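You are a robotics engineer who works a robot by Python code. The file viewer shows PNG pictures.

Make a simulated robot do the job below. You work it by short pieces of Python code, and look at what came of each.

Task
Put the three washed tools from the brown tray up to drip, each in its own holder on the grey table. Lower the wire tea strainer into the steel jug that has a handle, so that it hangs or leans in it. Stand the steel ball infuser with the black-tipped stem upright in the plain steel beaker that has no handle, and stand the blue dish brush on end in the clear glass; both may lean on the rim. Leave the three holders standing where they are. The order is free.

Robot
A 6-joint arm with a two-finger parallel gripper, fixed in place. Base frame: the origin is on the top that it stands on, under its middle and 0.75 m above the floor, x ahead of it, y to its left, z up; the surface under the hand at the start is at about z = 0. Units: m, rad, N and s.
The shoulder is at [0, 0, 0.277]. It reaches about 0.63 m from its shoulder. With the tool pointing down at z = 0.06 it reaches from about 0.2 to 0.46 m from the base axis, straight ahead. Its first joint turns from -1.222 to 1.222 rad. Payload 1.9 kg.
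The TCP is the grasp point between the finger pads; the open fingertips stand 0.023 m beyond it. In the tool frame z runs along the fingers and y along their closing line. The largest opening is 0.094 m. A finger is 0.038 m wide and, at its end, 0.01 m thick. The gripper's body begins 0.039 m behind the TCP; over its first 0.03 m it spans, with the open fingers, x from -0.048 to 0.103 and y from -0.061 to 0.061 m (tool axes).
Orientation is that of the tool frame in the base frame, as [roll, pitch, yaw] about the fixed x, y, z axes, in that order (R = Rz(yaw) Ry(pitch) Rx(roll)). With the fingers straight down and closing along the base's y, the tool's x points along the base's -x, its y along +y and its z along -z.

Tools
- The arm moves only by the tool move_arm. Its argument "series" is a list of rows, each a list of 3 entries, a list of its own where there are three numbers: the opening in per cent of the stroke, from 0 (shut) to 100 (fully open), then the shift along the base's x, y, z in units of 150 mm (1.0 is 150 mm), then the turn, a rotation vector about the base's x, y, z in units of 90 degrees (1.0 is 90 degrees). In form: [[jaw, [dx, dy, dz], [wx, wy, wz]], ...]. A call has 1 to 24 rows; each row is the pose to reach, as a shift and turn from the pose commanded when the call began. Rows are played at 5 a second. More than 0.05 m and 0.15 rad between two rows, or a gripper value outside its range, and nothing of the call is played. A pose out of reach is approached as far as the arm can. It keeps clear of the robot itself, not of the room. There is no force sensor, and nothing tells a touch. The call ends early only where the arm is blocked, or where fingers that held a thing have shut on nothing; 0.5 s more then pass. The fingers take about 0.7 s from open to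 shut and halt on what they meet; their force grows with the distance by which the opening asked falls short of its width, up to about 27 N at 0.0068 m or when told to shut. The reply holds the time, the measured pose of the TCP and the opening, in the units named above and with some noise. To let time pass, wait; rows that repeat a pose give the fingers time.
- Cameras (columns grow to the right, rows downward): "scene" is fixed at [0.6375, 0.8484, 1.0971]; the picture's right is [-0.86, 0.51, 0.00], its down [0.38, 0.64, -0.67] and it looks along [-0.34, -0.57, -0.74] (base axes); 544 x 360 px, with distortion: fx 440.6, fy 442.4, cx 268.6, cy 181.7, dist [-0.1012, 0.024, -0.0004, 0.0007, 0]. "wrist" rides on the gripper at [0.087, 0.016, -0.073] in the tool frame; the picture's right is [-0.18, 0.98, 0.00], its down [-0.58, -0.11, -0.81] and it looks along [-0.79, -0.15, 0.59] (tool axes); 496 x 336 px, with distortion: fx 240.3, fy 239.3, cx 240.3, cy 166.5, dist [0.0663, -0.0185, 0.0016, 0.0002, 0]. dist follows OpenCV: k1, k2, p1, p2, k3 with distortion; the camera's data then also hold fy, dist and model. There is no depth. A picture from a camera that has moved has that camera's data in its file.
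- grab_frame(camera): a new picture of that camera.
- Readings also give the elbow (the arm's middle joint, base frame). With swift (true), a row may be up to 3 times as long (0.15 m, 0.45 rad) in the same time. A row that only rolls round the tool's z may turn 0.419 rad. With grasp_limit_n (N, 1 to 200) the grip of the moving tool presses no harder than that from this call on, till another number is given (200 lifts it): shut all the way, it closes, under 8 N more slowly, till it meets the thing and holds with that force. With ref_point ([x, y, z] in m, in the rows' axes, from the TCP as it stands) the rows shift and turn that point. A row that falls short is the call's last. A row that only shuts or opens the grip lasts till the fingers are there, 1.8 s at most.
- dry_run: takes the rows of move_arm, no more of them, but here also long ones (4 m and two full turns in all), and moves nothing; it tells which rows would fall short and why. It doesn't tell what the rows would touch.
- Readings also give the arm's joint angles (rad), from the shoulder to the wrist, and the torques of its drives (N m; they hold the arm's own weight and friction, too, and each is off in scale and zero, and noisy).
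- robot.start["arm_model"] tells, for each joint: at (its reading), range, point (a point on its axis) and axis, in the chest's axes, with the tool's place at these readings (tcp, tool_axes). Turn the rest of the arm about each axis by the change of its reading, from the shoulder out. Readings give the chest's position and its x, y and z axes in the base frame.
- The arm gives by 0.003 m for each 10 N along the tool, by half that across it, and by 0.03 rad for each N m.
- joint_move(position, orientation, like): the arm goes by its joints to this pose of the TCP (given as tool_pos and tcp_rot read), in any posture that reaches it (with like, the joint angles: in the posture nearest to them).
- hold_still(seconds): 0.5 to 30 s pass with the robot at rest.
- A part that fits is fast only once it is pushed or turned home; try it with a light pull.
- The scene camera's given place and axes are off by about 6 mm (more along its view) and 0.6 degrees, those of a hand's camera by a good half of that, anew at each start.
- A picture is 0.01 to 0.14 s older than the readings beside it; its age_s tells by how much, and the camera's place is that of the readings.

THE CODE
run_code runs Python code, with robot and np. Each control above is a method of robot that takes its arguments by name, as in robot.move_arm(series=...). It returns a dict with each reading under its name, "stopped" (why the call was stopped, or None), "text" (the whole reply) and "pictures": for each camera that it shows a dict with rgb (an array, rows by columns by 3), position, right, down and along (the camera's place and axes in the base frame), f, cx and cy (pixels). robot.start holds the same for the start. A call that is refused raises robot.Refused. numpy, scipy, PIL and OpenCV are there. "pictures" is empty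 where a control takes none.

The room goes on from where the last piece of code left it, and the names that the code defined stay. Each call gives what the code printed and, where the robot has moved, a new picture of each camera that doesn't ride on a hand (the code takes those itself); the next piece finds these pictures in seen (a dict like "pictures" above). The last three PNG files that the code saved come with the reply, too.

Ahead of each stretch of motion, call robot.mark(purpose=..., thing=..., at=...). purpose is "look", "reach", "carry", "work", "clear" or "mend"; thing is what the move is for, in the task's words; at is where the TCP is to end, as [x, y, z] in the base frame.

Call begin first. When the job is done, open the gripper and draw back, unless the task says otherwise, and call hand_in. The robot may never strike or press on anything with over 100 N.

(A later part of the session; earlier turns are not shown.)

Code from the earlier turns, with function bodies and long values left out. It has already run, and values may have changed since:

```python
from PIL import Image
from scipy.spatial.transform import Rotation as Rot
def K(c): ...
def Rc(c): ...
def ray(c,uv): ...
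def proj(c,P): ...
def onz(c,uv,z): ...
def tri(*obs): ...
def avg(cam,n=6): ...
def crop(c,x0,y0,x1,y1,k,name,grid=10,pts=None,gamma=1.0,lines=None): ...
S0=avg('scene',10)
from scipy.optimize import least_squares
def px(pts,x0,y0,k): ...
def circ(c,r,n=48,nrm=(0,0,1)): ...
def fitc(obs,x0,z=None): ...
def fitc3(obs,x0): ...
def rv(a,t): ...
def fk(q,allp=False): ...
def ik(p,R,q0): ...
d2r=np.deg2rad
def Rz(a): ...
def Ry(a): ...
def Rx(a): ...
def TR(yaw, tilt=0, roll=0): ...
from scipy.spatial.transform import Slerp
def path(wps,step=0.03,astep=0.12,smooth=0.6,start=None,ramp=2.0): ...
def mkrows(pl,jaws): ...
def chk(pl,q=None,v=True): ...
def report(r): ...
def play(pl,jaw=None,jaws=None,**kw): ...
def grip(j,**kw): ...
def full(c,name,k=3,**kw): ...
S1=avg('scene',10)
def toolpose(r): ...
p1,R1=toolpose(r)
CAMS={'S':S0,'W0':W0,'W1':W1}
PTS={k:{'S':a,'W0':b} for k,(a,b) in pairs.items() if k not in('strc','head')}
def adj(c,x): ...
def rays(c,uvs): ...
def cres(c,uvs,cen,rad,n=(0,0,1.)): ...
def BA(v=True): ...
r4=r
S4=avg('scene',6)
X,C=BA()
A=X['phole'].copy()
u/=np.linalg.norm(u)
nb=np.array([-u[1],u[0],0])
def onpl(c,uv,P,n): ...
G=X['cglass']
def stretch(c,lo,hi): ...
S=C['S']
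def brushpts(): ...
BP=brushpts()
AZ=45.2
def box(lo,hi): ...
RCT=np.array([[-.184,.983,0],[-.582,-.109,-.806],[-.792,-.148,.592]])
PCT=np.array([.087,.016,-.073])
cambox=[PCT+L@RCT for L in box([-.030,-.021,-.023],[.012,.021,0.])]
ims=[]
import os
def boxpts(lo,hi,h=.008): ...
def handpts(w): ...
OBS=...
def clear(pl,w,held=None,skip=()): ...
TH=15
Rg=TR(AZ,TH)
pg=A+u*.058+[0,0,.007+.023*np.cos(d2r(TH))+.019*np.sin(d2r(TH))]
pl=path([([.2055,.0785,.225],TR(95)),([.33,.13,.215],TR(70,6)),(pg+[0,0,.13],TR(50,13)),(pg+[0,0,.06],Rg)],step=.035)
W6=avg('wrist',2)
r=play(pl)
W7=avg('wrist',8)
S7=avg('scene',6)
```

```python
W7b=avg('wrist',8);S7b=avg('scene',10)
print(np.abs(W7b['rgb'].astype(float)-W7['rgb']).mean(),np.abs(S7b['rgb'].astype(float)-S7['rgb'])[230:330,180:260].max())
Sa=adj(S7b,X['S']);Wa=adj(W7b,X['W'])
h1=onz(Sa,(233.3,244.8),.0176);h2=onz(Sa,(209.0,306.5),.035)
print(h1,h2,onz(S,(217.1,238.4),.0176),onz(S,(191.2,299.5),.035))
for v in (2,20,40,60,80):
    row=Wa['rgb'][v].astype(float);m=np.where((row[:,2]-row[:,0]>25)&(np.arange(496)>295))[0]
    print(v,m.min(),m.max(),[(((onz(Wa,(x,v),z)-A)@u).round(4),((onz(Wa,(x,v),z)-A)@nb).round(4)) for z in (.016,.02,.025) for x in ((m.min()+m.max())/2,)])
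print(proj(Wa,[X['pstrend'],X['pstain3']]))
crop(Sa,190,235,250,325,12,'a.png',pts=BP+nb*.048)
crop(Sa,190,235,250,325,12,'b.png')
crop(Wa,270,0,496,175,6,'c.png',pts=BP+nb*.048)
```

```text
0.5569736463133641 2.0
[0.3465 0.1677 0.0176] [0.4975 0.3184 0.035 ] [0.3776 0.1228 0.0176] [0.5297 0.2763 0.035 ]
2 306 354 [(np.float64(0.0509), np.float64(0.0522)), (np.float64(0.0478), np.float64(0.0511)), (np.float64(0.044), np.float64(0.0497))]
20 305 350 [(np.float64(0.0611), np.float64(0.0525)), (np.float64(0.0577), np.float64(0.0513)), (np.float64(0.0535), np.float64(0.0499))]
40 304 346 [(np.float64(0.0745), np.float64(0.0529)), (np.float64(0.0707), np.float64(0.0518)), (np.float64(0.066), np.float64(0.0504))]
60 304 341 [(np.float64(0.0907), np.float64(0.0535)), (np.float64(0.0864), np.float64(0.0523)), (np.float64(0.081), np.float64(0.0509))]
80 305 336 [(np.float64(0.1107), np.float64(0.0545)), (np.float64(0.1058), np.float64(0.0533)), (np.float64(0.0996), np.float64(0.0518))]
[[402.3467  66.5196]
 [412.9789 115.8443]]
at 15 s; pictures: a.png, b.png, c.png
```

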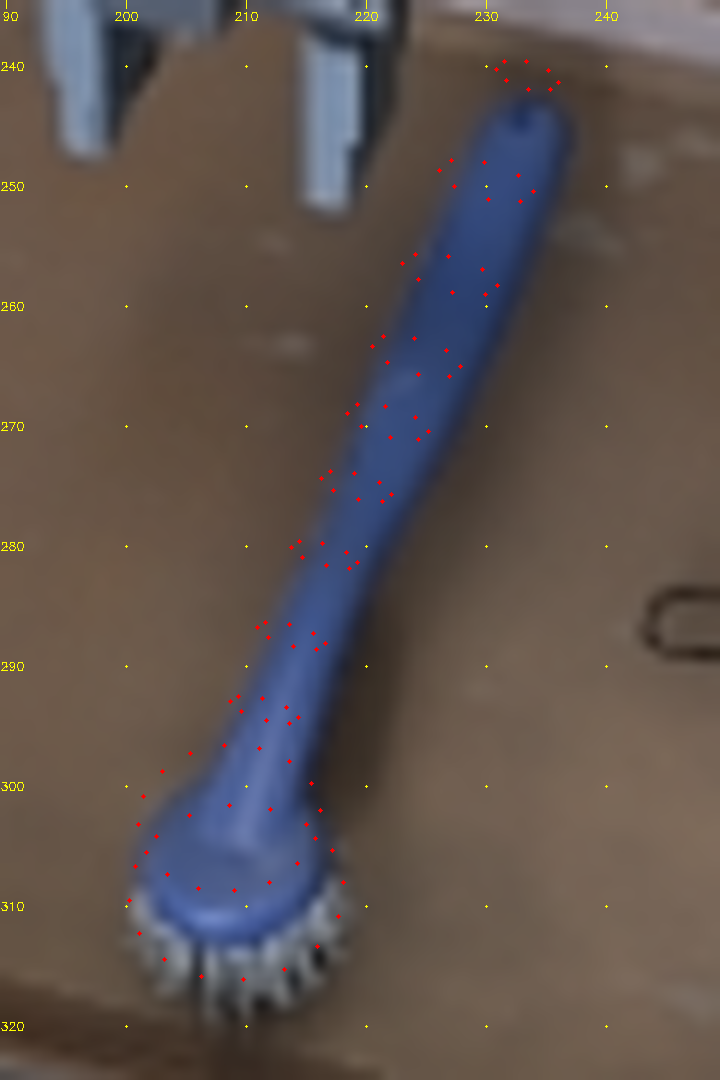

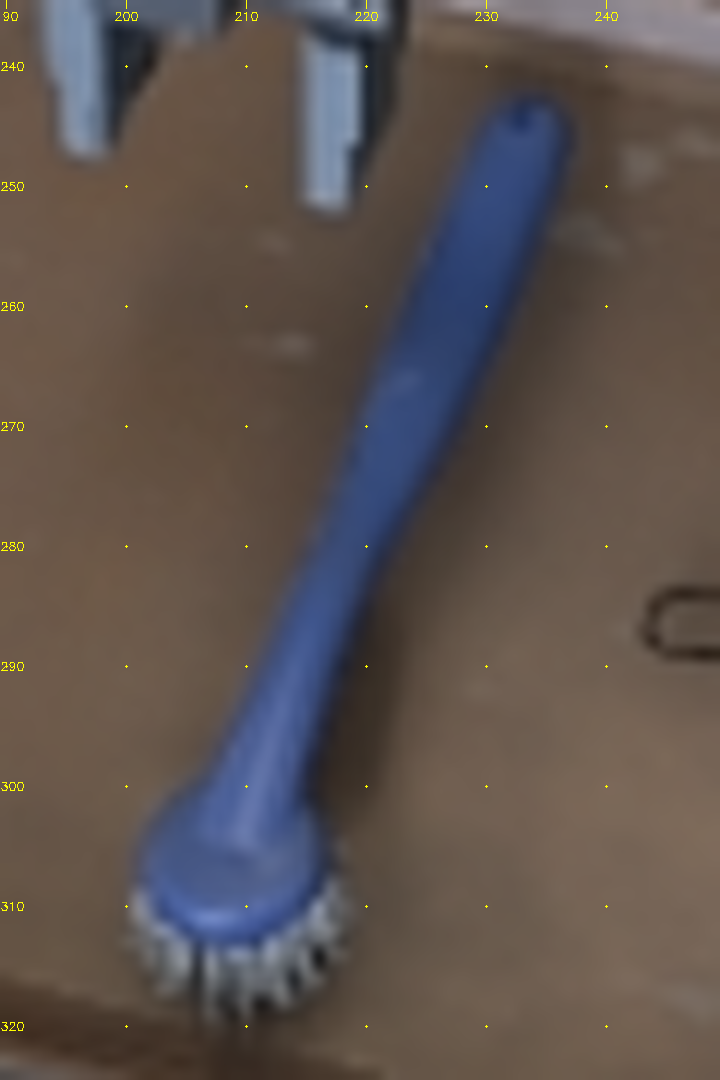

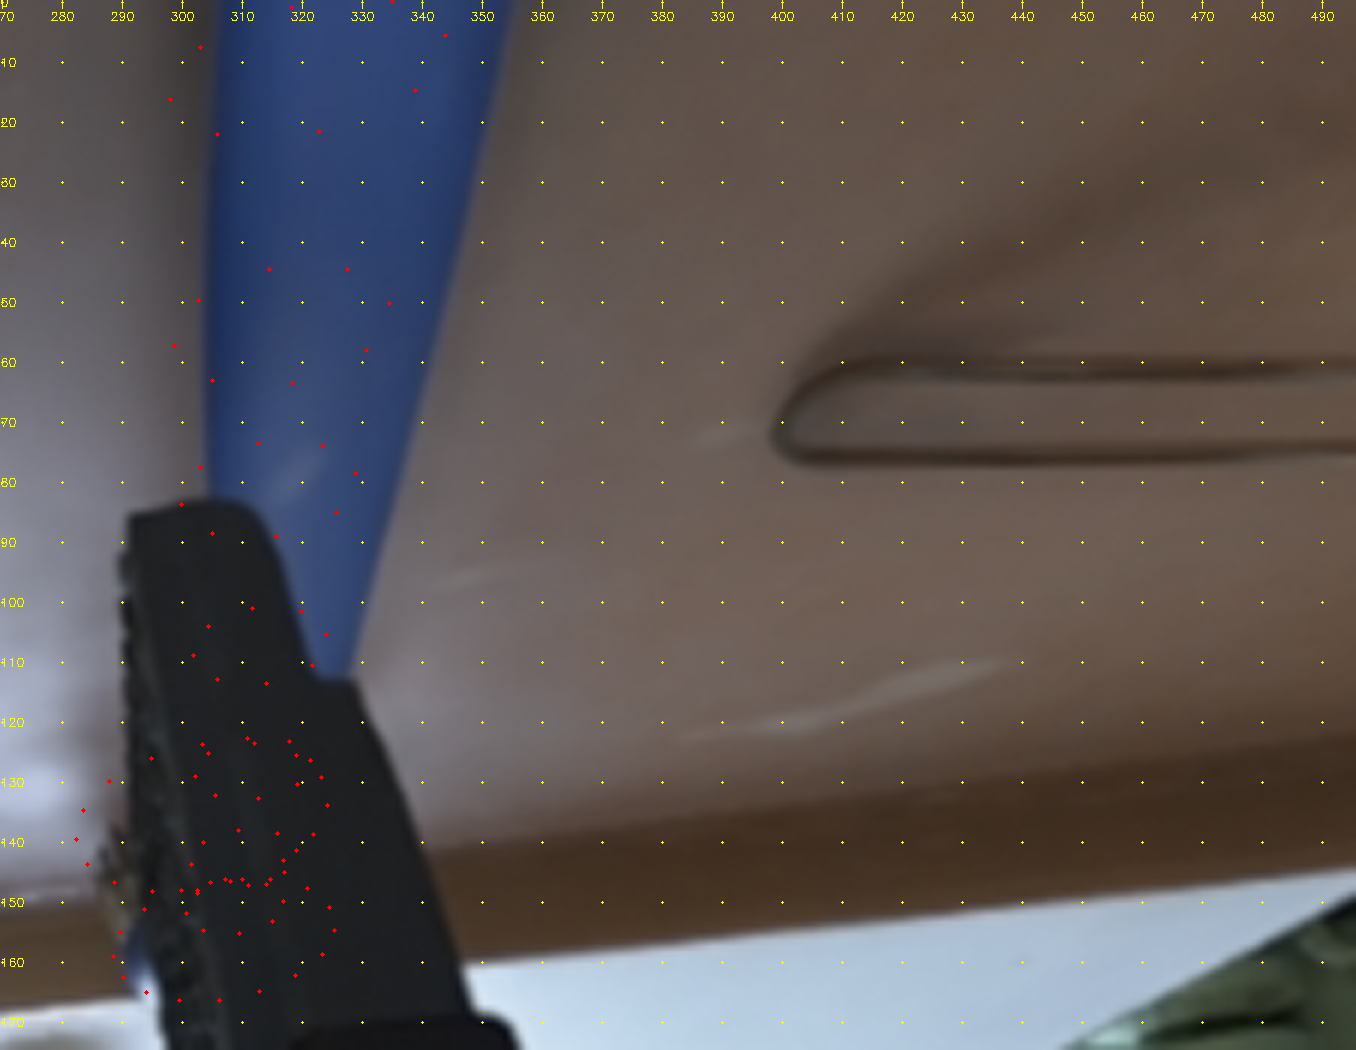

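```python
def blue(c,x0,y0,x1,y1):
    a=c['rgb'].astype(float);b=np.clip((a[...,2]-a[...,0]+15)/50,0,1);m=np.zeros_like(b);m[y0:y1,x0:x1]=b[y0:y1,x0:x1];return m.astype(np.float32)
from scipy.ndimage import map_coordinates
ss,ll=np.meshgrid(np.arange(-.018,.25,.001),np.arange(-.022,.022,.001));ss=ss.ravel();ll=ll.ravel()
zz=np.interp(ss,[-.01,.055,.1,.146,.18,.213,.24],[.011,.0155,.023,.036,.039,.035,.035])
def samp(m,c,P): q=proj(c,P);return map_coordinates(m,[q[:,1],q[:,0]],order=1)
m0=samp(blue(S0,175,230,230,320),S,A+np.outer(ss,u)+np.outer(ll,nb)+np.outer(zz,[0,0,1]));mb=blue(S7b,195,240,245,325)
f=lambda y:samp(mb,Sa,A+np.outer(ss+y[0],u)+np.outer(ll+y[1]+y[2]*ss,nb)+np.outer(zz,[0,0,1]))-m0
y=least_squares(f,[.008,.052,0.001],diff_step=None,x_scale=[.001,.001,.01],jac=lambda y:np.array([(f(y+d)-f(y-d))/(2*d.sum()) for d in np.diag([3e-4,3e-4,2e-3])]).T).x;print(y)
A_old=A.copy();A=A+u*y[0]+nb*y[1];AZ=AZ+np.degrees(y[2]);u=Rz(AZ)[:,0];nb=Rz(AZ)[:,1];BP=brushpts()
TH=17;Rg=TR(AZ,TH);pg=A+u*.050+[0,0,.007+.023*np.cos(d2r(TH))+.019*np.sin(d2r(TH))]
pl=path([(pg+[0,0,.04],Rg)],step=.025)
chk(pl,v=False);clear(pl+[(pg,Rg)],.05)
robot.mark(purpose='reach',thing='blue dish brush',at=pg.tolist())
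r=play(pl);r8=r
W8=avg('wrist',8);S8=avg('scene',6)
full(adj(W8,X['W']),'a.png',pts=BP)
crop(adj(S8,X['S']),170,140,330,320,6,'b.png',lines=[circ(G[:3],G[3])])
crop(W8,205,90,305,205,10,'c.png',gamma=.8)
```

```text
[ 0.0078  0.0528 -0.0018]
{'beaker': (0.047, 5), 'stem': (0.0754, 5), 'glass': (0.0493, 0), 'z': (0.007, 5)}
stopped None t 16.6 pos [0.3806, 0.2005, 0.0737] err [-0.0001 -0.0006 -0.0009] rerr [-0.0057 -0.0019 -0.0032] grip 0.0482 q [-0.449  1.082  1.382  0.113  0.473 -0.658] tau [0.22, -8.56, 0.11, -2.86, 0.06, -0.04, 0.01]
at 17 s; pictures: scene, a.png, b.png, c.png
```

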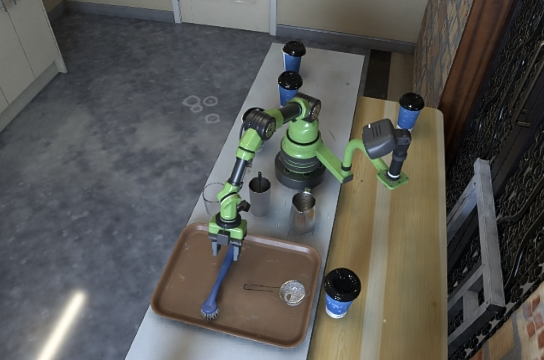

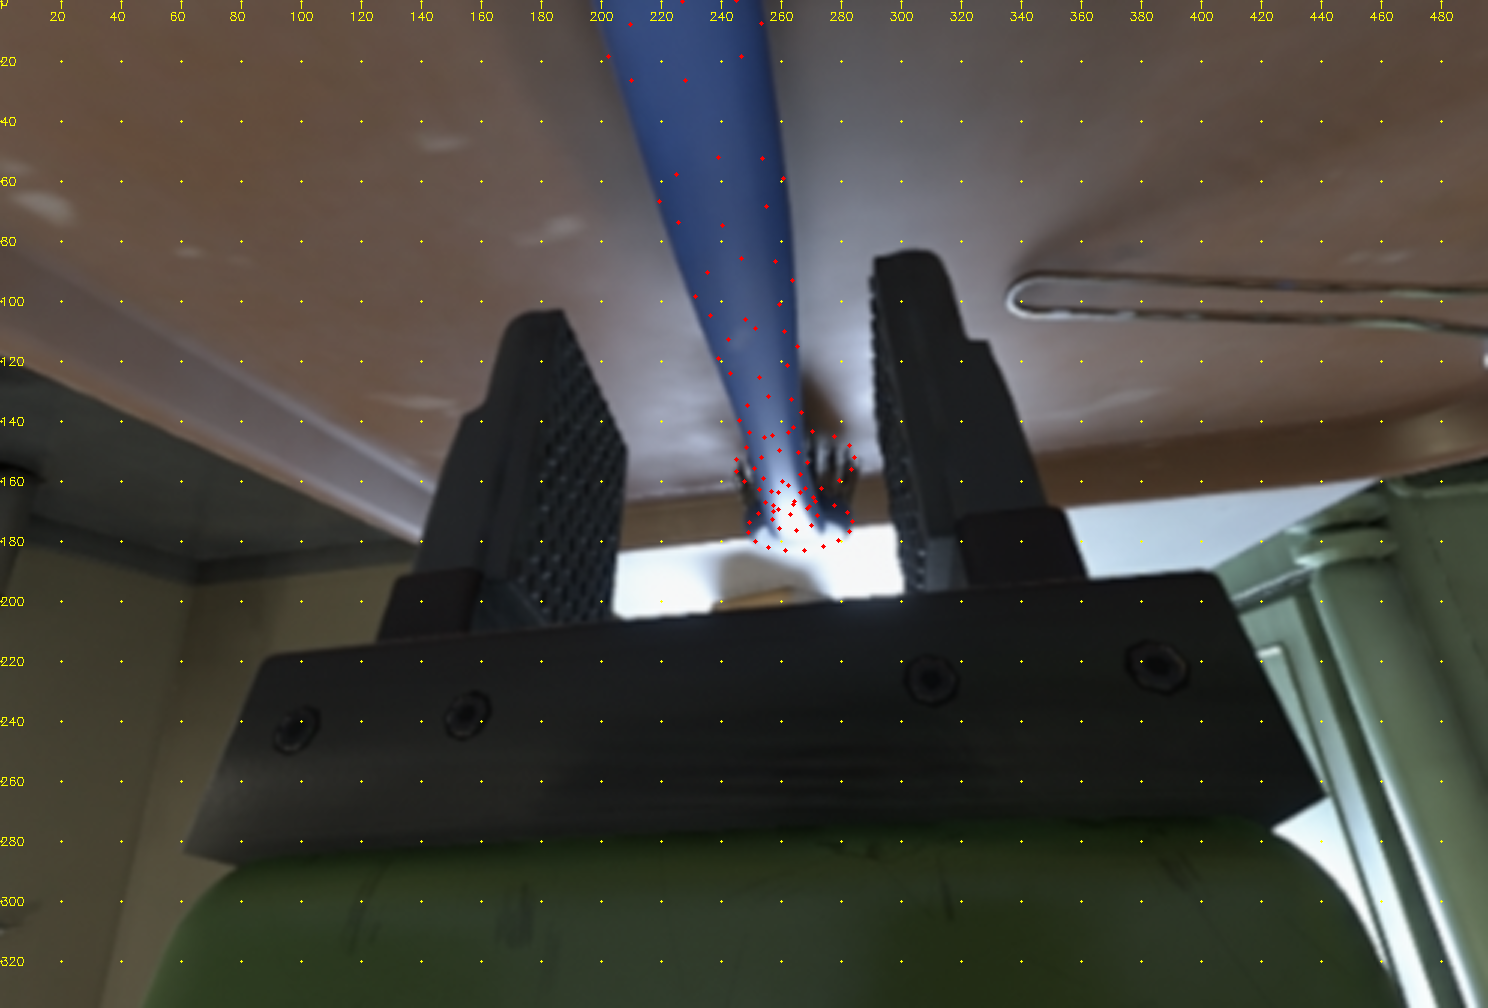

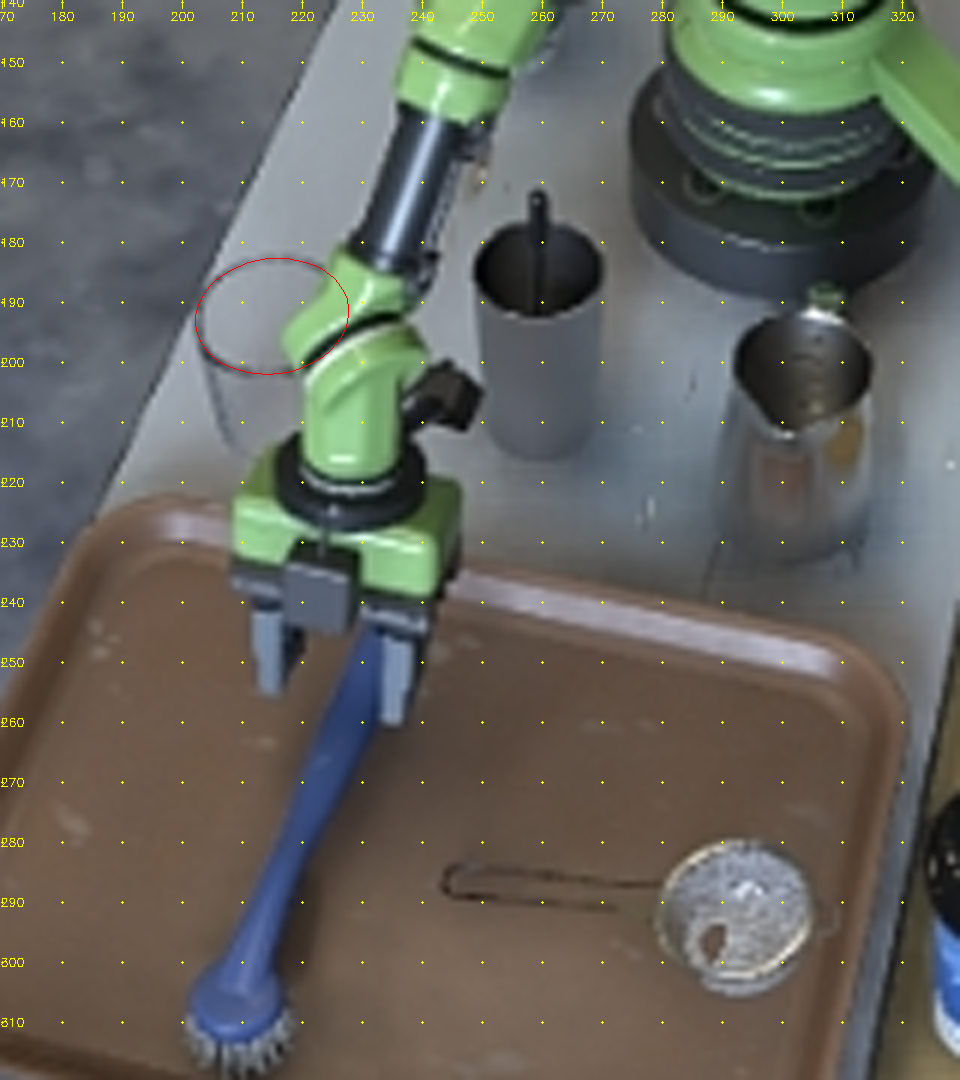

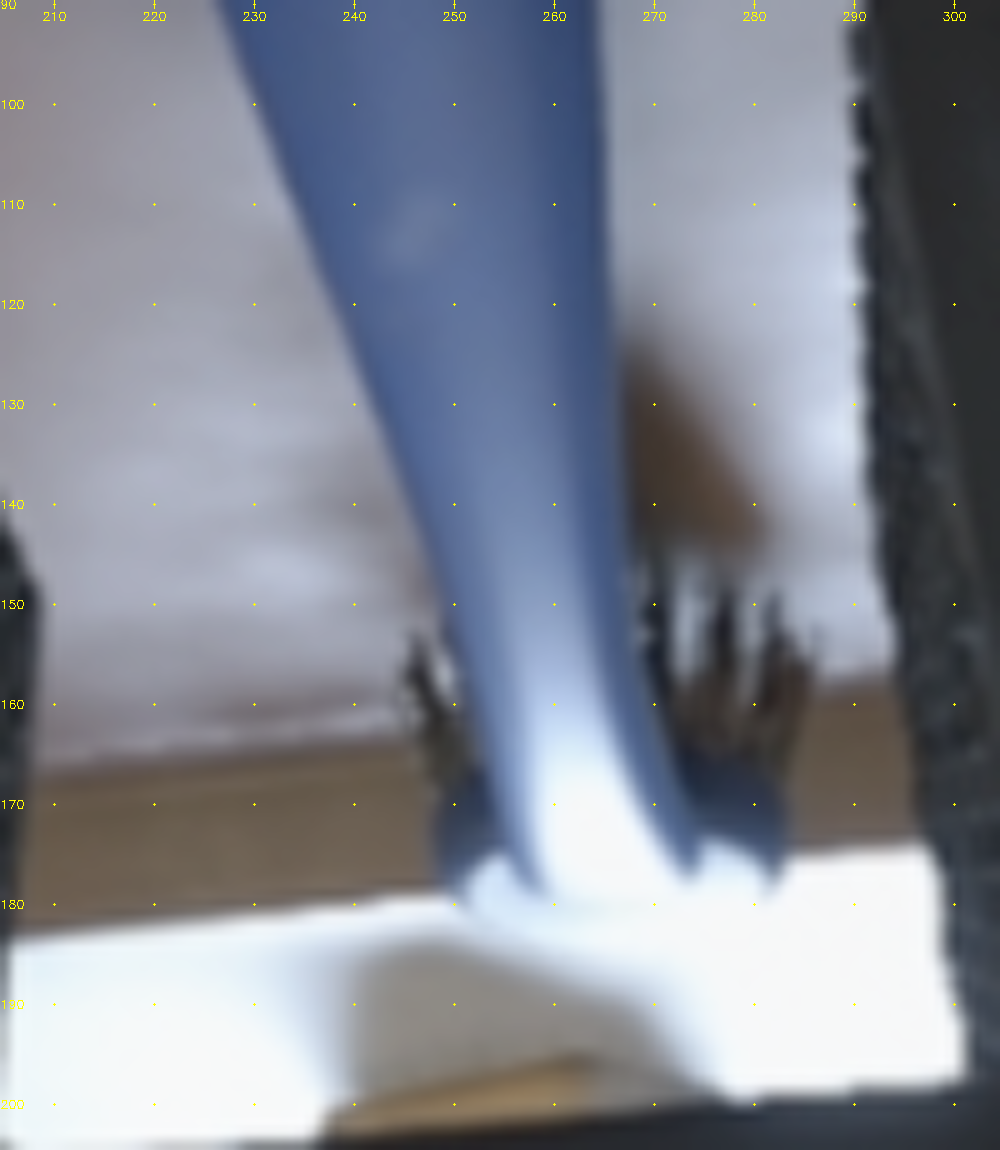

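```python
CAMS['W7']=W7b;CAMS['W8']=W8
PTS['strend']['W7']=(401,68.5);PTS['strend']['W8']=(336,98.3)
PTS['stain']['W7']=(99.5,33.5);PTS['stain']['W8']=(15,68.5);PTS['stain2']['W8']=(139,133.7)
PTS['stain4']={'W7':(261,41.3),'W8':(188,75),'S':(214,263.2),'W0':(225,108)};ZK={k:.003 for k in PTS if k.startswith('stain')}
X,C=BA(False)
for k in X:
    if k[0] in 'pcr' or k in('S','W'): print(k,X[k])
zf=np.mean([X[k][2] for k in ('pstain','pstain4','pstain2')]);print('floor',zf)
assert zf<.0055
r=play(path([(pg,Rg)],step=.015));r9=r
W9=avg('wrist',4)
r=grip(0,grasp_limit_n=200);r10=r
W10=avg('wrist',4)
full(adj(W9,X['W']),'a.png',pts=BP,k=2);full(adj(W10,X['W']),'b.png',pts=BP)
```

```text
S [ 0.0007 -0.0009 -0.0087 -0.0068 -0.0022  0.0038]
W [-0.0005 -0.001  -0.0015 -0.0011  0.0052 -0.0021]
pball [0.3331 0.2202 0.0226]
ptiptop [0.3324 0.2195 0.1709]
ptipbot [0.3324 0.2189 0.1374]
phole [0.378  0.1225 0.018 ]
pstrend [0.3824 0.2946 0.0067]
pstrbot [0.292  0.3864 0.003 ]
pstain [0.4716 0.0979 0.0029]
pstain2 [0.5206 0.1798 0.0035]
pstain3 [0.4118 0.386  0.0037]
pj1 [0.3032 0.3612 0.0313]
pj2 [0.3165 0.375  0.0309]
pspout [0.1517 0.2228 0.1076]
pspeck [ 0.0348  0.2151 -0.0014]
pneck [0.5273 0.2728 0.0416]
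pstain4 [0.4214 0.1875 0.0029]
cbeaker [0.2055 0.078  0.1195 0.0331 0.0295]
cglass [0.3255 0.0141 0.0907 0.039  0.0281]
cjug [0.1207 0.191  0.1094 0.0349 0.0428]
ring [ 0.2869  0.393   0.0387  0.0345  0.17   -0.1766]
floor 0.0031004668233886117
stopped None t 17.9 pos [0.38, 0.2015, 0.0344] err [-0.0007  0.0004 -0.0002] rerr [-0.0057 -0.0019 -0.0032] grip 0.0482 q [-0.45   1.203  1.337  0.183  0.389 -0.686] tau [0.92, -8.72, -0.09, -2.53, 0.0, -0.09, 0.03]
stopped None t 18.7 pos [0.3802, 0.2015, 0.0344] err [-0.0005  0.0004 -0.0002] rerr [-0.0051  0.0002 -0.0046] grip 0.0239 q [-0.45   1.203  1.335  0.182  0.391 -0.684] tau [0.59, -8.85, 0.09, -2.44, -0.05, -0.05, 0.07]
at 19 s; pictures: scene, a.png, b.png
```

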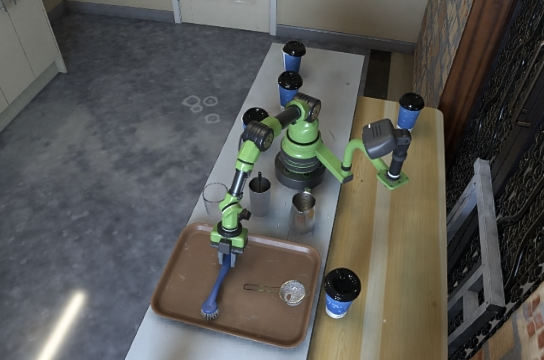

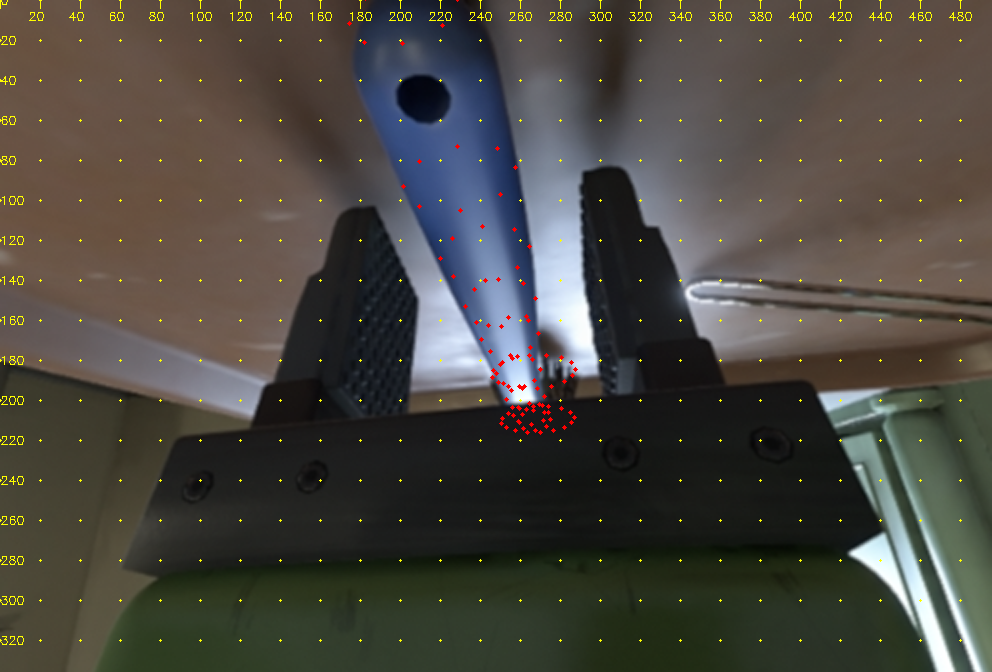

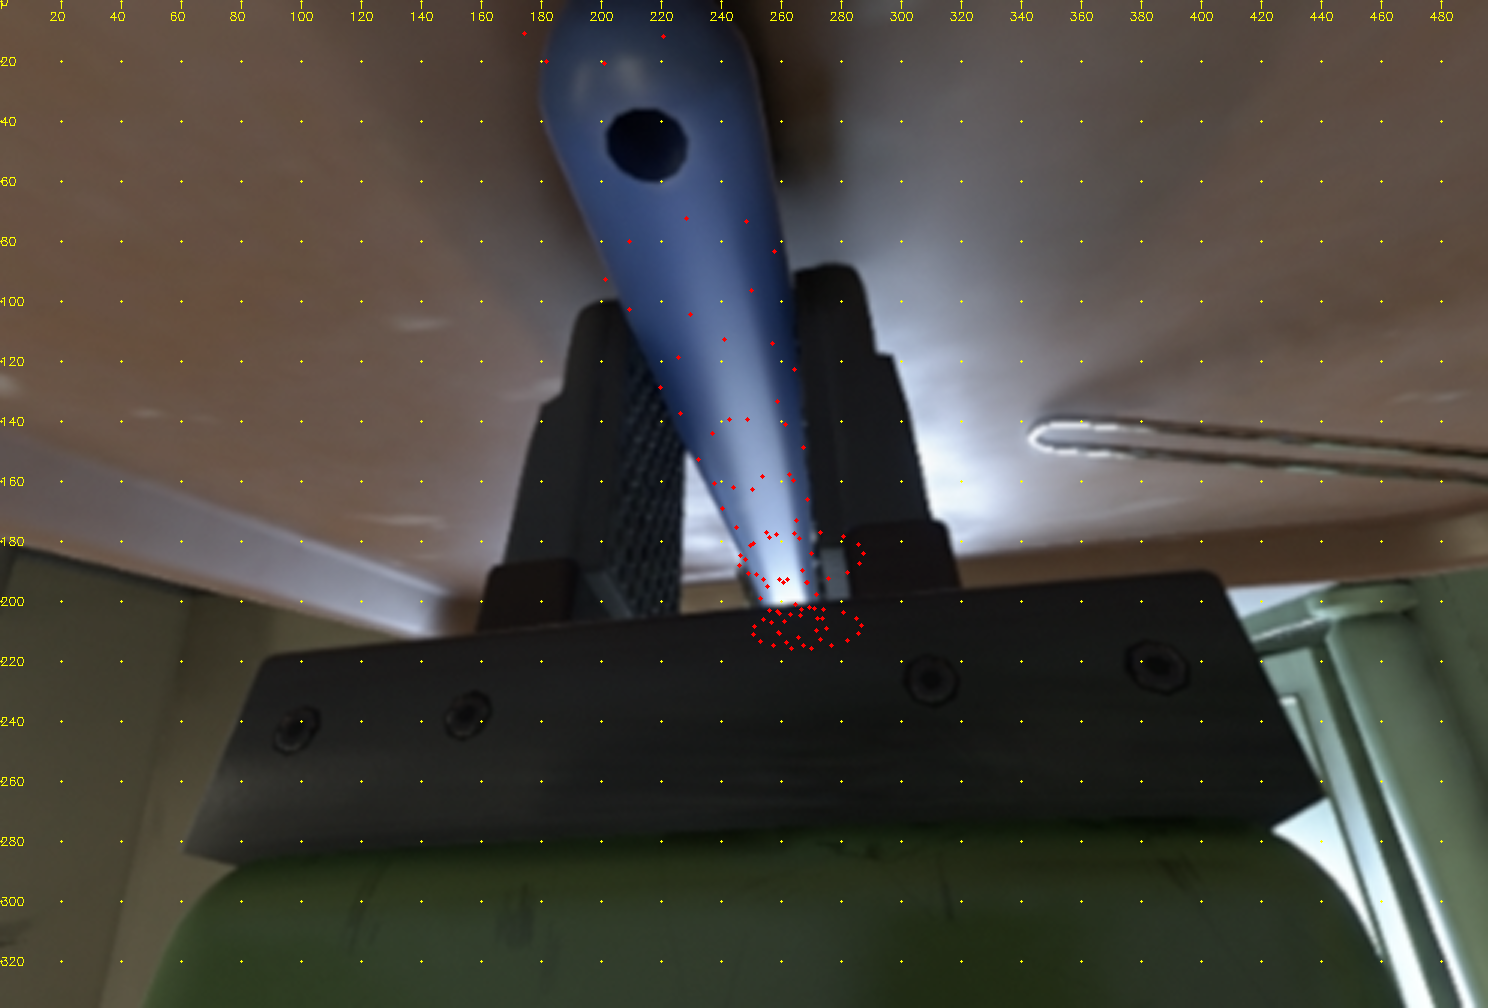

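```python
G=X['cglass'];p10,R10=toolpose(r10)
BT=(BP-p10)@R10;BT[:,1]-=BT[:,1].mean()
HT=(A+u*.217+[0,0,.020]-p10)@R10;HT[1]=0
YAW=100
def bpose(phi,zlow,off=0):
    R=TR(YAW,TH-phi);back=Rz(YAW)[:,0]
    p=np.r_[G[:2],0]+back*off-R@HT;p[2]=zlow-(BT@R.T)[:,2].min();return p,R
def gclear(p,R):
    P=p+BT@R.T;m=P[:,2]<.1
    if not m.any(): return None
    rad=np.hypot(*(P[m,:2]-G[:2]).T);d=np.interp(P[m,2],[.01,.09],[.0315,.0375])-rad;return d.min().round(4),P[m][d.argmin(),2].round(3)
for phi in (95,100,105,108,112):
    for off in (0,-.003,-.006): print(phi,off,[gclear(*bpose(phi,z,off)) for z in (.06,.03,.011)],bpose(phi,.011,off)[0])
pa,Ra=bpose(98,.112)
sl=Slerp([0,1],Rot.from_matrix([Rg,Ra]));Rm=lambda t:sl(t).as_matrix()
pl=path([(pg+[0,0,.05],Rg,.025),([.378,.17,.21],Rm(.35)),([.35,.10,.31],Rm(.78)),(pa,Ra)],step=.035,astep=.115)
Q=chk(pl);clear(pl,.024);clear(pl[2:],0,held=BT);print(len(pl))
clear([bpose(106,.011,-.002)],.06);chk([bpose(106,.011,-.002)],q=Q[-1])
print(robot.dry_run(series=mkrows(pl,[0]*len(pl)))['text'])
```

```text
95 0 [(np.float64(0.0094), np.float64(0.083)), (np.float64(0.0071), np.float64(0.053)), (np.float64(0.0057), np.float64(0.034))] [0.3205 0.042  0.1984]
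95 -0.003 [(np.float64(0.0079), np.float64(0.083)), (np.float64(0.0056), np.float64(0.053)), (np.float64(0.0042), np.float64(0.034))] [0.3211 0.039  0.1984]
95 -0.006 [(np.float64(0.0061), np.float64(0.083)), (np.float64(0.0039), np.float64(0.053)), (np.float64(0.0025), np.float64(0.034))] [0.3216 0.0361 0.1984]
100 0 [(np.float64(0.0095), np.float64(0.083)), (np.float64(0.0057), np.float64(0.094)), (np.float64(0.0046), np.float64(0.075))] [0.3181 0.0561 0.1943]
100 -0.003 [(np.float64(0.008), np.float64(0.083)), (np.float64(0.0057), np.float64(0.053)), (np.float64(0.0043), np.float64(0.034))] [0.3186 0.0531 0.1943]
100 -0.006 [(np.float64(0.0062), np.float64(0.083)), (np.float64(0.004), np.float64(0.053)), (np.float64(0.0026), np.float64(0.034))] [0.3191 0.0502 0.1943]
105 0 [(np.float64(0.0096), np.float64(0.083)), (np.float64(0.002), np.float64(0.09)), (np.float64(-0.0009), np.float64(0.094))] [0.3156 0.0698 0.1888]
105 -0.003 [(np.float64(0.0081), np.float64(0.083)), (np.float64(0.005), np.float64(0.09)), (np.float64(0.0021), np.float64(0.094))] [0.3162 0.0669 0.1888]
105 -0.006 [(np.float64(0.0064), np.float64(0.083)), (np.float64(0.0041), np.float64(0.053)), (np.float64(0.0027), np.float64(0.034))] [0.3167 0.0639 0.1888]
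108 0 [(np.float64(0.0098), np.float64(0.085)), (np.float64(-0.0001), np.float64(0.089)), (np.float64(-0.0042), np.float64(0.093))] [0.3142 0.0779 0.1862]
108 -0.003 [(np.float64(0.0083), np.float64(0.085)), (np.float64(0.0029), np.float64(0.089)), (np.float64(-0.0012), np.float64(0.093))] [0.3147 0.0749 0.1862]
108 -0.006 [(np.float64(0.0065), np.float64(0.076)), (np.float64(0.0043), np.float64(0.046)), (np.float64(0.0018), np.float64(0.093))] [0.3153 0.072  0.1862]
112 0 [(np.float64(0.0045), np.float64(0.099)), (np.float64(-0.0028), np.float64(0.087)), (np.float64(-0.0084), np.float64(0.091))] [0.3124 0.0884 0.1822]
112 -0.003 [(np.float64(0.0075), np.float64(0.099)), (np.float64(0.0002), np.float64(0.087)), (np.float64(-0.0054), np.float64(0.091))] [0.3129 0.0854 0.1822]
112 -0.006 [(np.float64(0.0065), np.float64(0.078)), (np.float64(0.0032), np.float64(0.087)), (np.float64(-0.0024), np.float64(0.091))] [0.3134 0.0825 0.1822]
[0.381 0.201 0.041] [-0.45  1.18  1.35  0.19  0.4  -0.7 ] 0.0
[0.381 0.201 0.058] [-0.45  1.13  1.37  0.16  0.43 -0.69] 0.0
[0.381 0.2   0.082] [-0.45  1.06  1.38  0.06  0.51 -0.64] 0.0
[0.38  0.196 0.104] [-0.46  1.01  1.34 -0.11  0.67 -0.59] 0.0
[0.38  0.191 0.125] [-0.48  0.99  1.26 -0.28  0.88 -0.6 ] 0.0
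[0.379 0.186 0.147] [-0.5   0.98  1.16 -0.43  1.1  -0.66] 0.0
[0.379 0.18  0.168] [-0.51  0.98  1.06 -0.57  1.32 -0.75] 0.0
[0.378 0.175 0.189] [-0.53  0.99  0.93 -0.71  1.55 -0.87] 0.0
[0.377 0.169 0.208] [-0.55  1.01  0.82 -0.87  1.77 -1.02] 0.0
[0.374 0.16  0.224] [-0.56  1.02  0.75 -1.02  1.95 -1.16] 0.0
[0.37  0.151 0.238] [-0.57  1.02  0.72 -1.17  2.08 -1.3 ] 0.0
[0.366 0.141 0.251] [-0.59  1.02  0.71 -1.32  2.2  -1.43] 0.0
[0.363 0.131 0.265] [-0.6   1.    0.73 -1.46  2.29 -1.55] 0.0
[0.359 0.122 0.279] [-0.61  0.98  0.77 -1.59  2.36 -1.65] 0.0
[0.355 0.112 0.293] [-0.62  0.94  0.83 -1.71  2.4  -1.74] 0.0
[0.35  0.102 0.304] [-0.62  0.9   0.93 -1.79  2.41 -1.78] 0.0
[0.344 0.09  0.307] [-0.63  0.86  1.08 -1.83  2.36 -1.73] 0.0
[0.335 0.077 0.304] [-0.63  0.82  1.26 -1.84  2.3  -1.65] 0.0
[0.327 0.063 0.301] [-0.64  0.79  1.42 -1.88  2.25 -1.58] 0.0
[0.321 0.054 0.298] [-0.63  0.77  1.53 -1.91  2.23 -1.53] 0.0
[0.319 0.05  0.297] [-0.63  0.77  1.57 -1.93  2.23 -1.52] 0.0
{'beaker': (0.047, 1), 'stem': (0.0753, 2), 'glass': (0.0647, 0), 'z': (0.013, 0)}
{'beaker': (0.0778, 17), 'glass': (0.0208, 17), 'z': (0.0482, 0)}
21
{'beaker': (0.0457, 0), 'stem': (0.053, 0), 'glass': (0.0776, 0)}
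[0.316 0.071 0.188] [-0.69  1.18  1.44 -1.93  2.27 -1.29] 0.0
every row is in reach
at 19 s; pictures: scene
```

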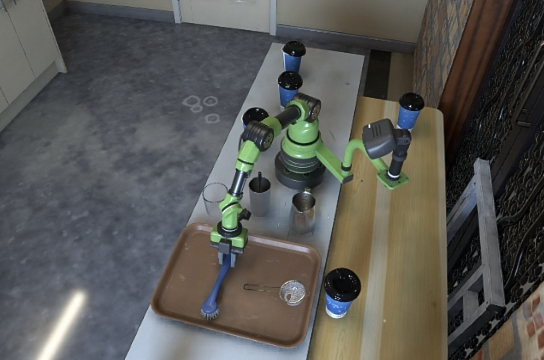

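```python
YAW=104
pa,Ra=bpose(98,.112)
sl=Slerp([0,1],Rot.from_matrix([Rg,Ra]))
pl=path([(pg+[0,0,.05],Rg,.025),([.370,.165,.21],Rm(.35)),([.342,.095,.305],Rm(.78)),(pa,Ra)],step=.035,astep=.115)
chk(pl,v=False);clear(pl,.024);clear(pl[2:],0,held=BT);print(len(pl))
robot.mark(purpose='carry',thing='blue dish brush',at=bpose(105,.011,-.002)[0].tolist())
r=play(pl);r11=r;p11,R11=toolpose(r)
W11=avg('wrist',6);S11=avg('scene',10)
full(adj(W11,X['W']),'a.png',pts=p11+BT@R11.T,lines=[circ(G[:3],G[3])])
crop(adj(S11,X['S']),185,125,275,225,10,'b.png',pts=p11+BT@R11.T,lines=[circ(G[:3],G[3])])
crop(adj(S11,X['S']),185,125,275,225,10,'c.png')
```

```text
{'beaker': (0.0468, 2), 'stem': (0.0737, 3), 'glass': (0.0647, 0), 'z': (0.0132, 0)}
{'beaker': (0.0772, 17), 'glass': (0.0196, 16), 'z': (0.0488, 0)}
21
stopped None t 23.5 pos [0.3149, 0.0504, 0.2962] err [-0.0016  0.0005 -0.0009] rerr [-0.0004  0.0006 -0.0011] grip 0.0239 q [-0.649  0.731  1.649 -1.908  2.145 -1.44 ] tau [0.77, -6.99, 0.01, -2.41, -0.8, 0.26, 0.01]
at 24 s; pictures: scene, a.png, b.png, c.png
```

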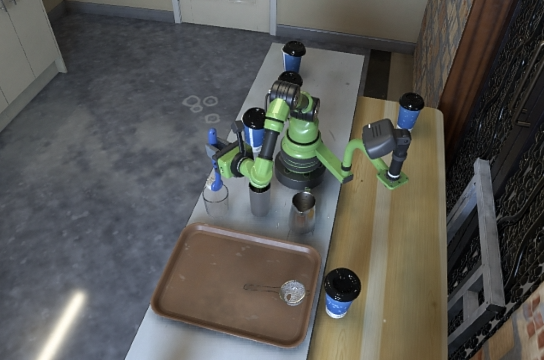

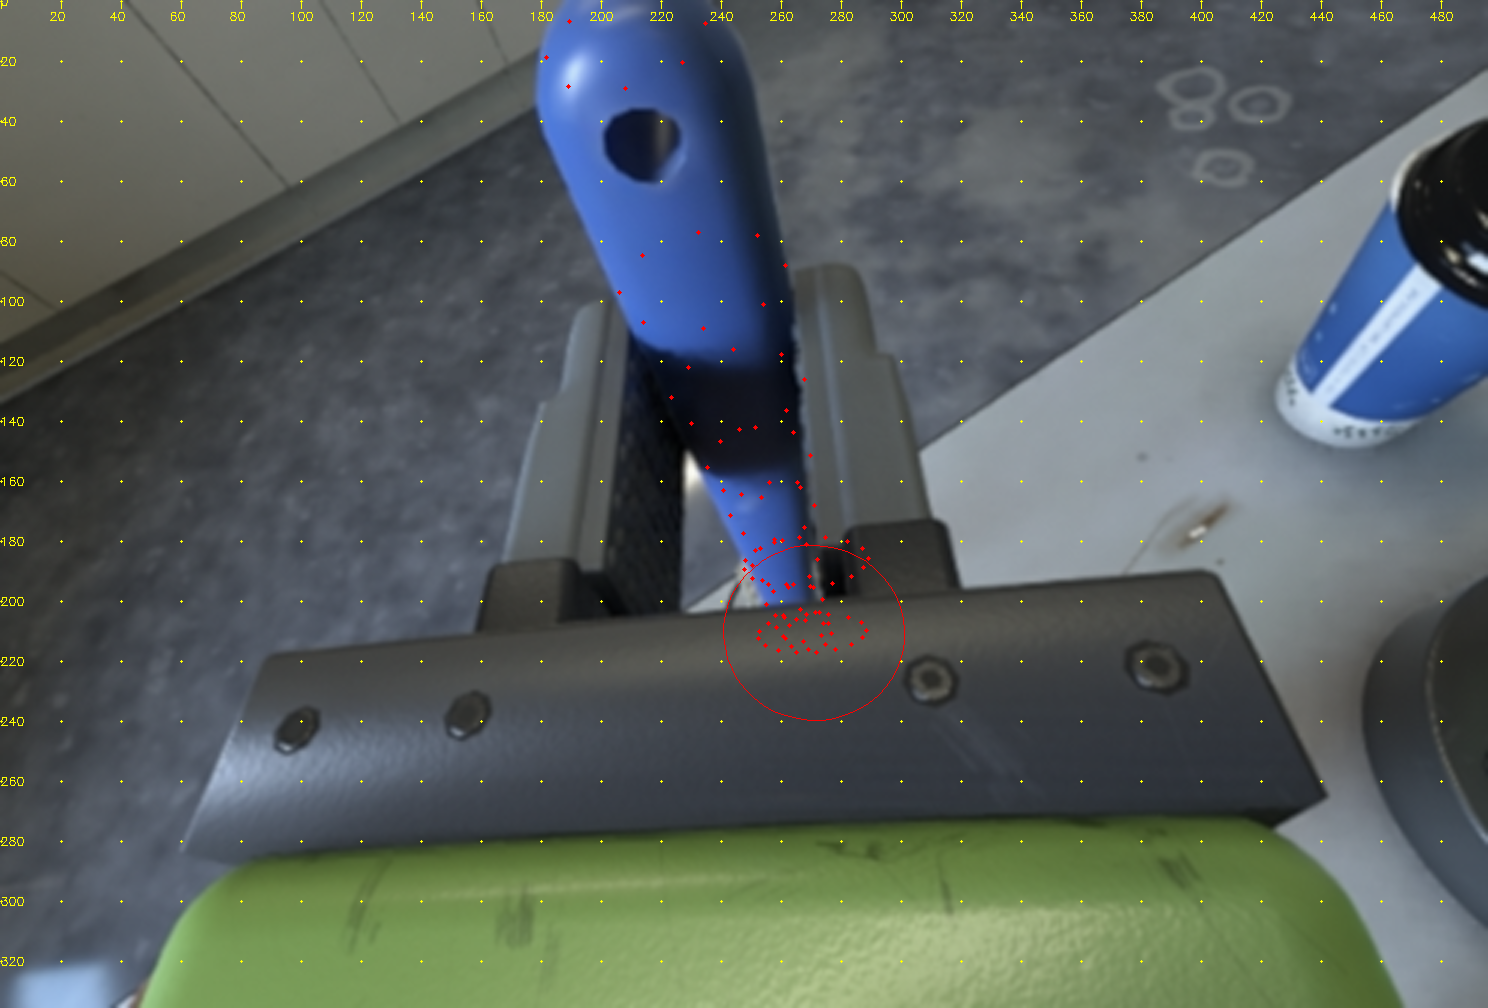

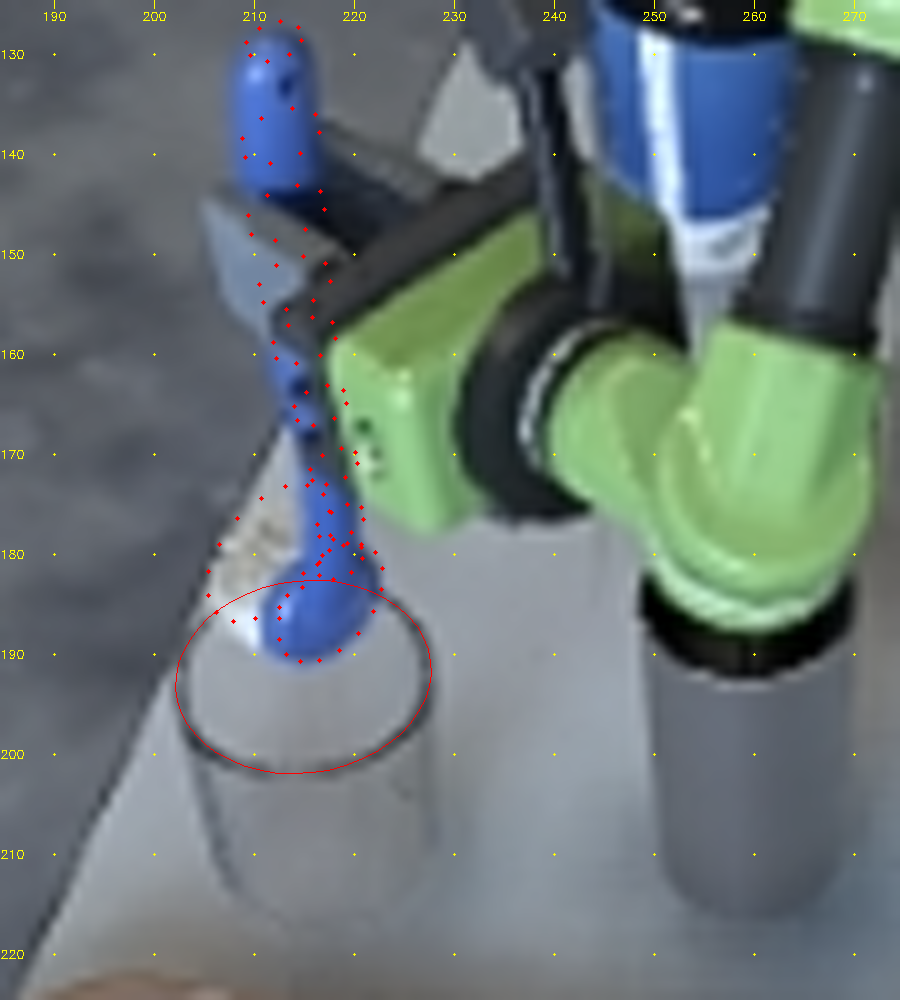

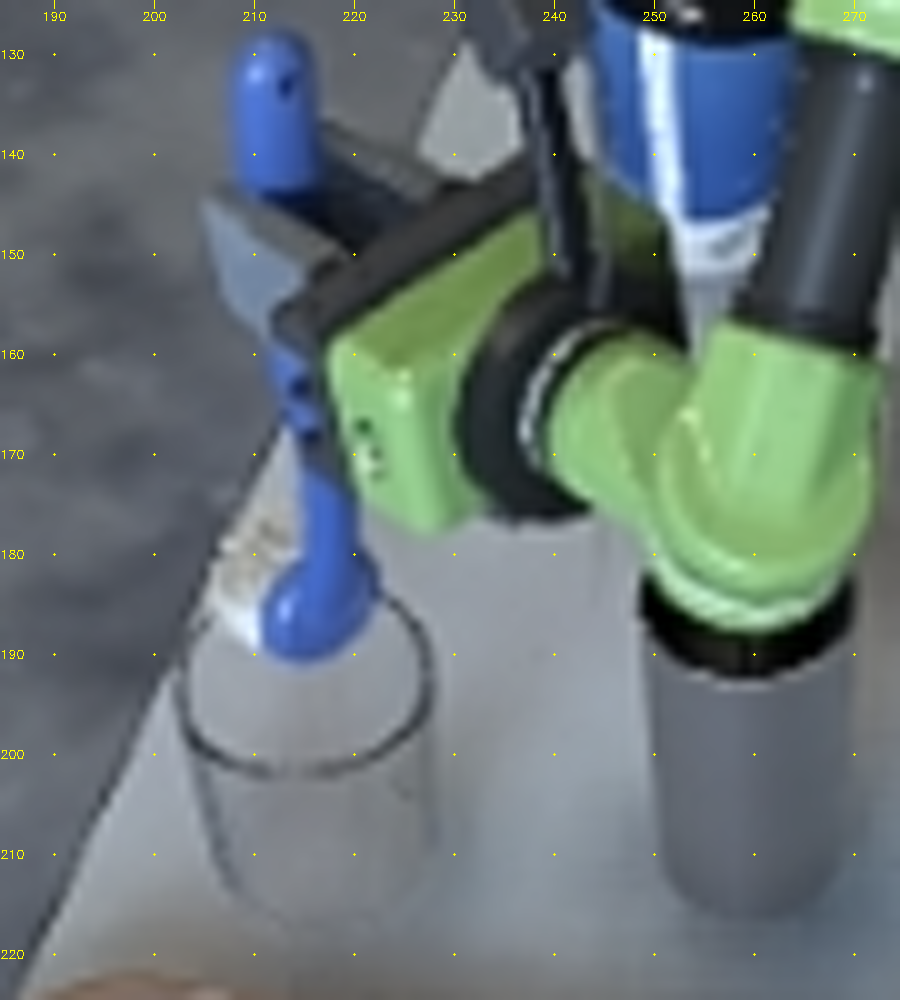

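```python
pf,Rf=bpose(104,.012,-.002)
cx=np.array([.0005,0,0])
w=[bpose(99,.06,0),bpose(103,.025,-.0015),(pf,Rf)]
pl=path([(w[0][0]+cx,w[0][1]),(w[1][0]+cx,w[1][1],.015),(w[2][0]+cx,w[2][1],.007)],step=.02)
clear(pl,.06)
robot.mark(purpose='carry',thing='blue dish brush',at=pf.tolist())
r=play(pl);r12=r;p12,R12=toolpose(r)
W12=avg('wrist',6);S12=avg('scene',10)
full(adj(W12,X['W']),'a.png',lines=[circ(G[:3],G[3])])
crop(adj(S12,X['S']),185,145,275,245,10,'b.png',pts=(p12+BT@R12.T)[-32:],lines=[circ(G[:3],G[3])])
crop(adj(S12,X['S']),185,145,275,245,10,'c.png')
```

```text
{'beaker': (0.0465, 9), 'stem': (0.0462, 9), 'glass': (0.0798, 9)}
stopped None t 26.1 pos [0.3137, 0.0648, 0.1931] err [0.0003 0.0004 0.0021] rerr [-0.0018  0.0008 -0.0041] grip 0.0239 q [-0.693  1.11   1.559 -1.88   2.14  -1.169] tau [0.66, -6.25, 0.03, -1.48, -0.25, 0.19, 0.03]
at 26 s; pictures: scene, a.png, b.png, c.png
```

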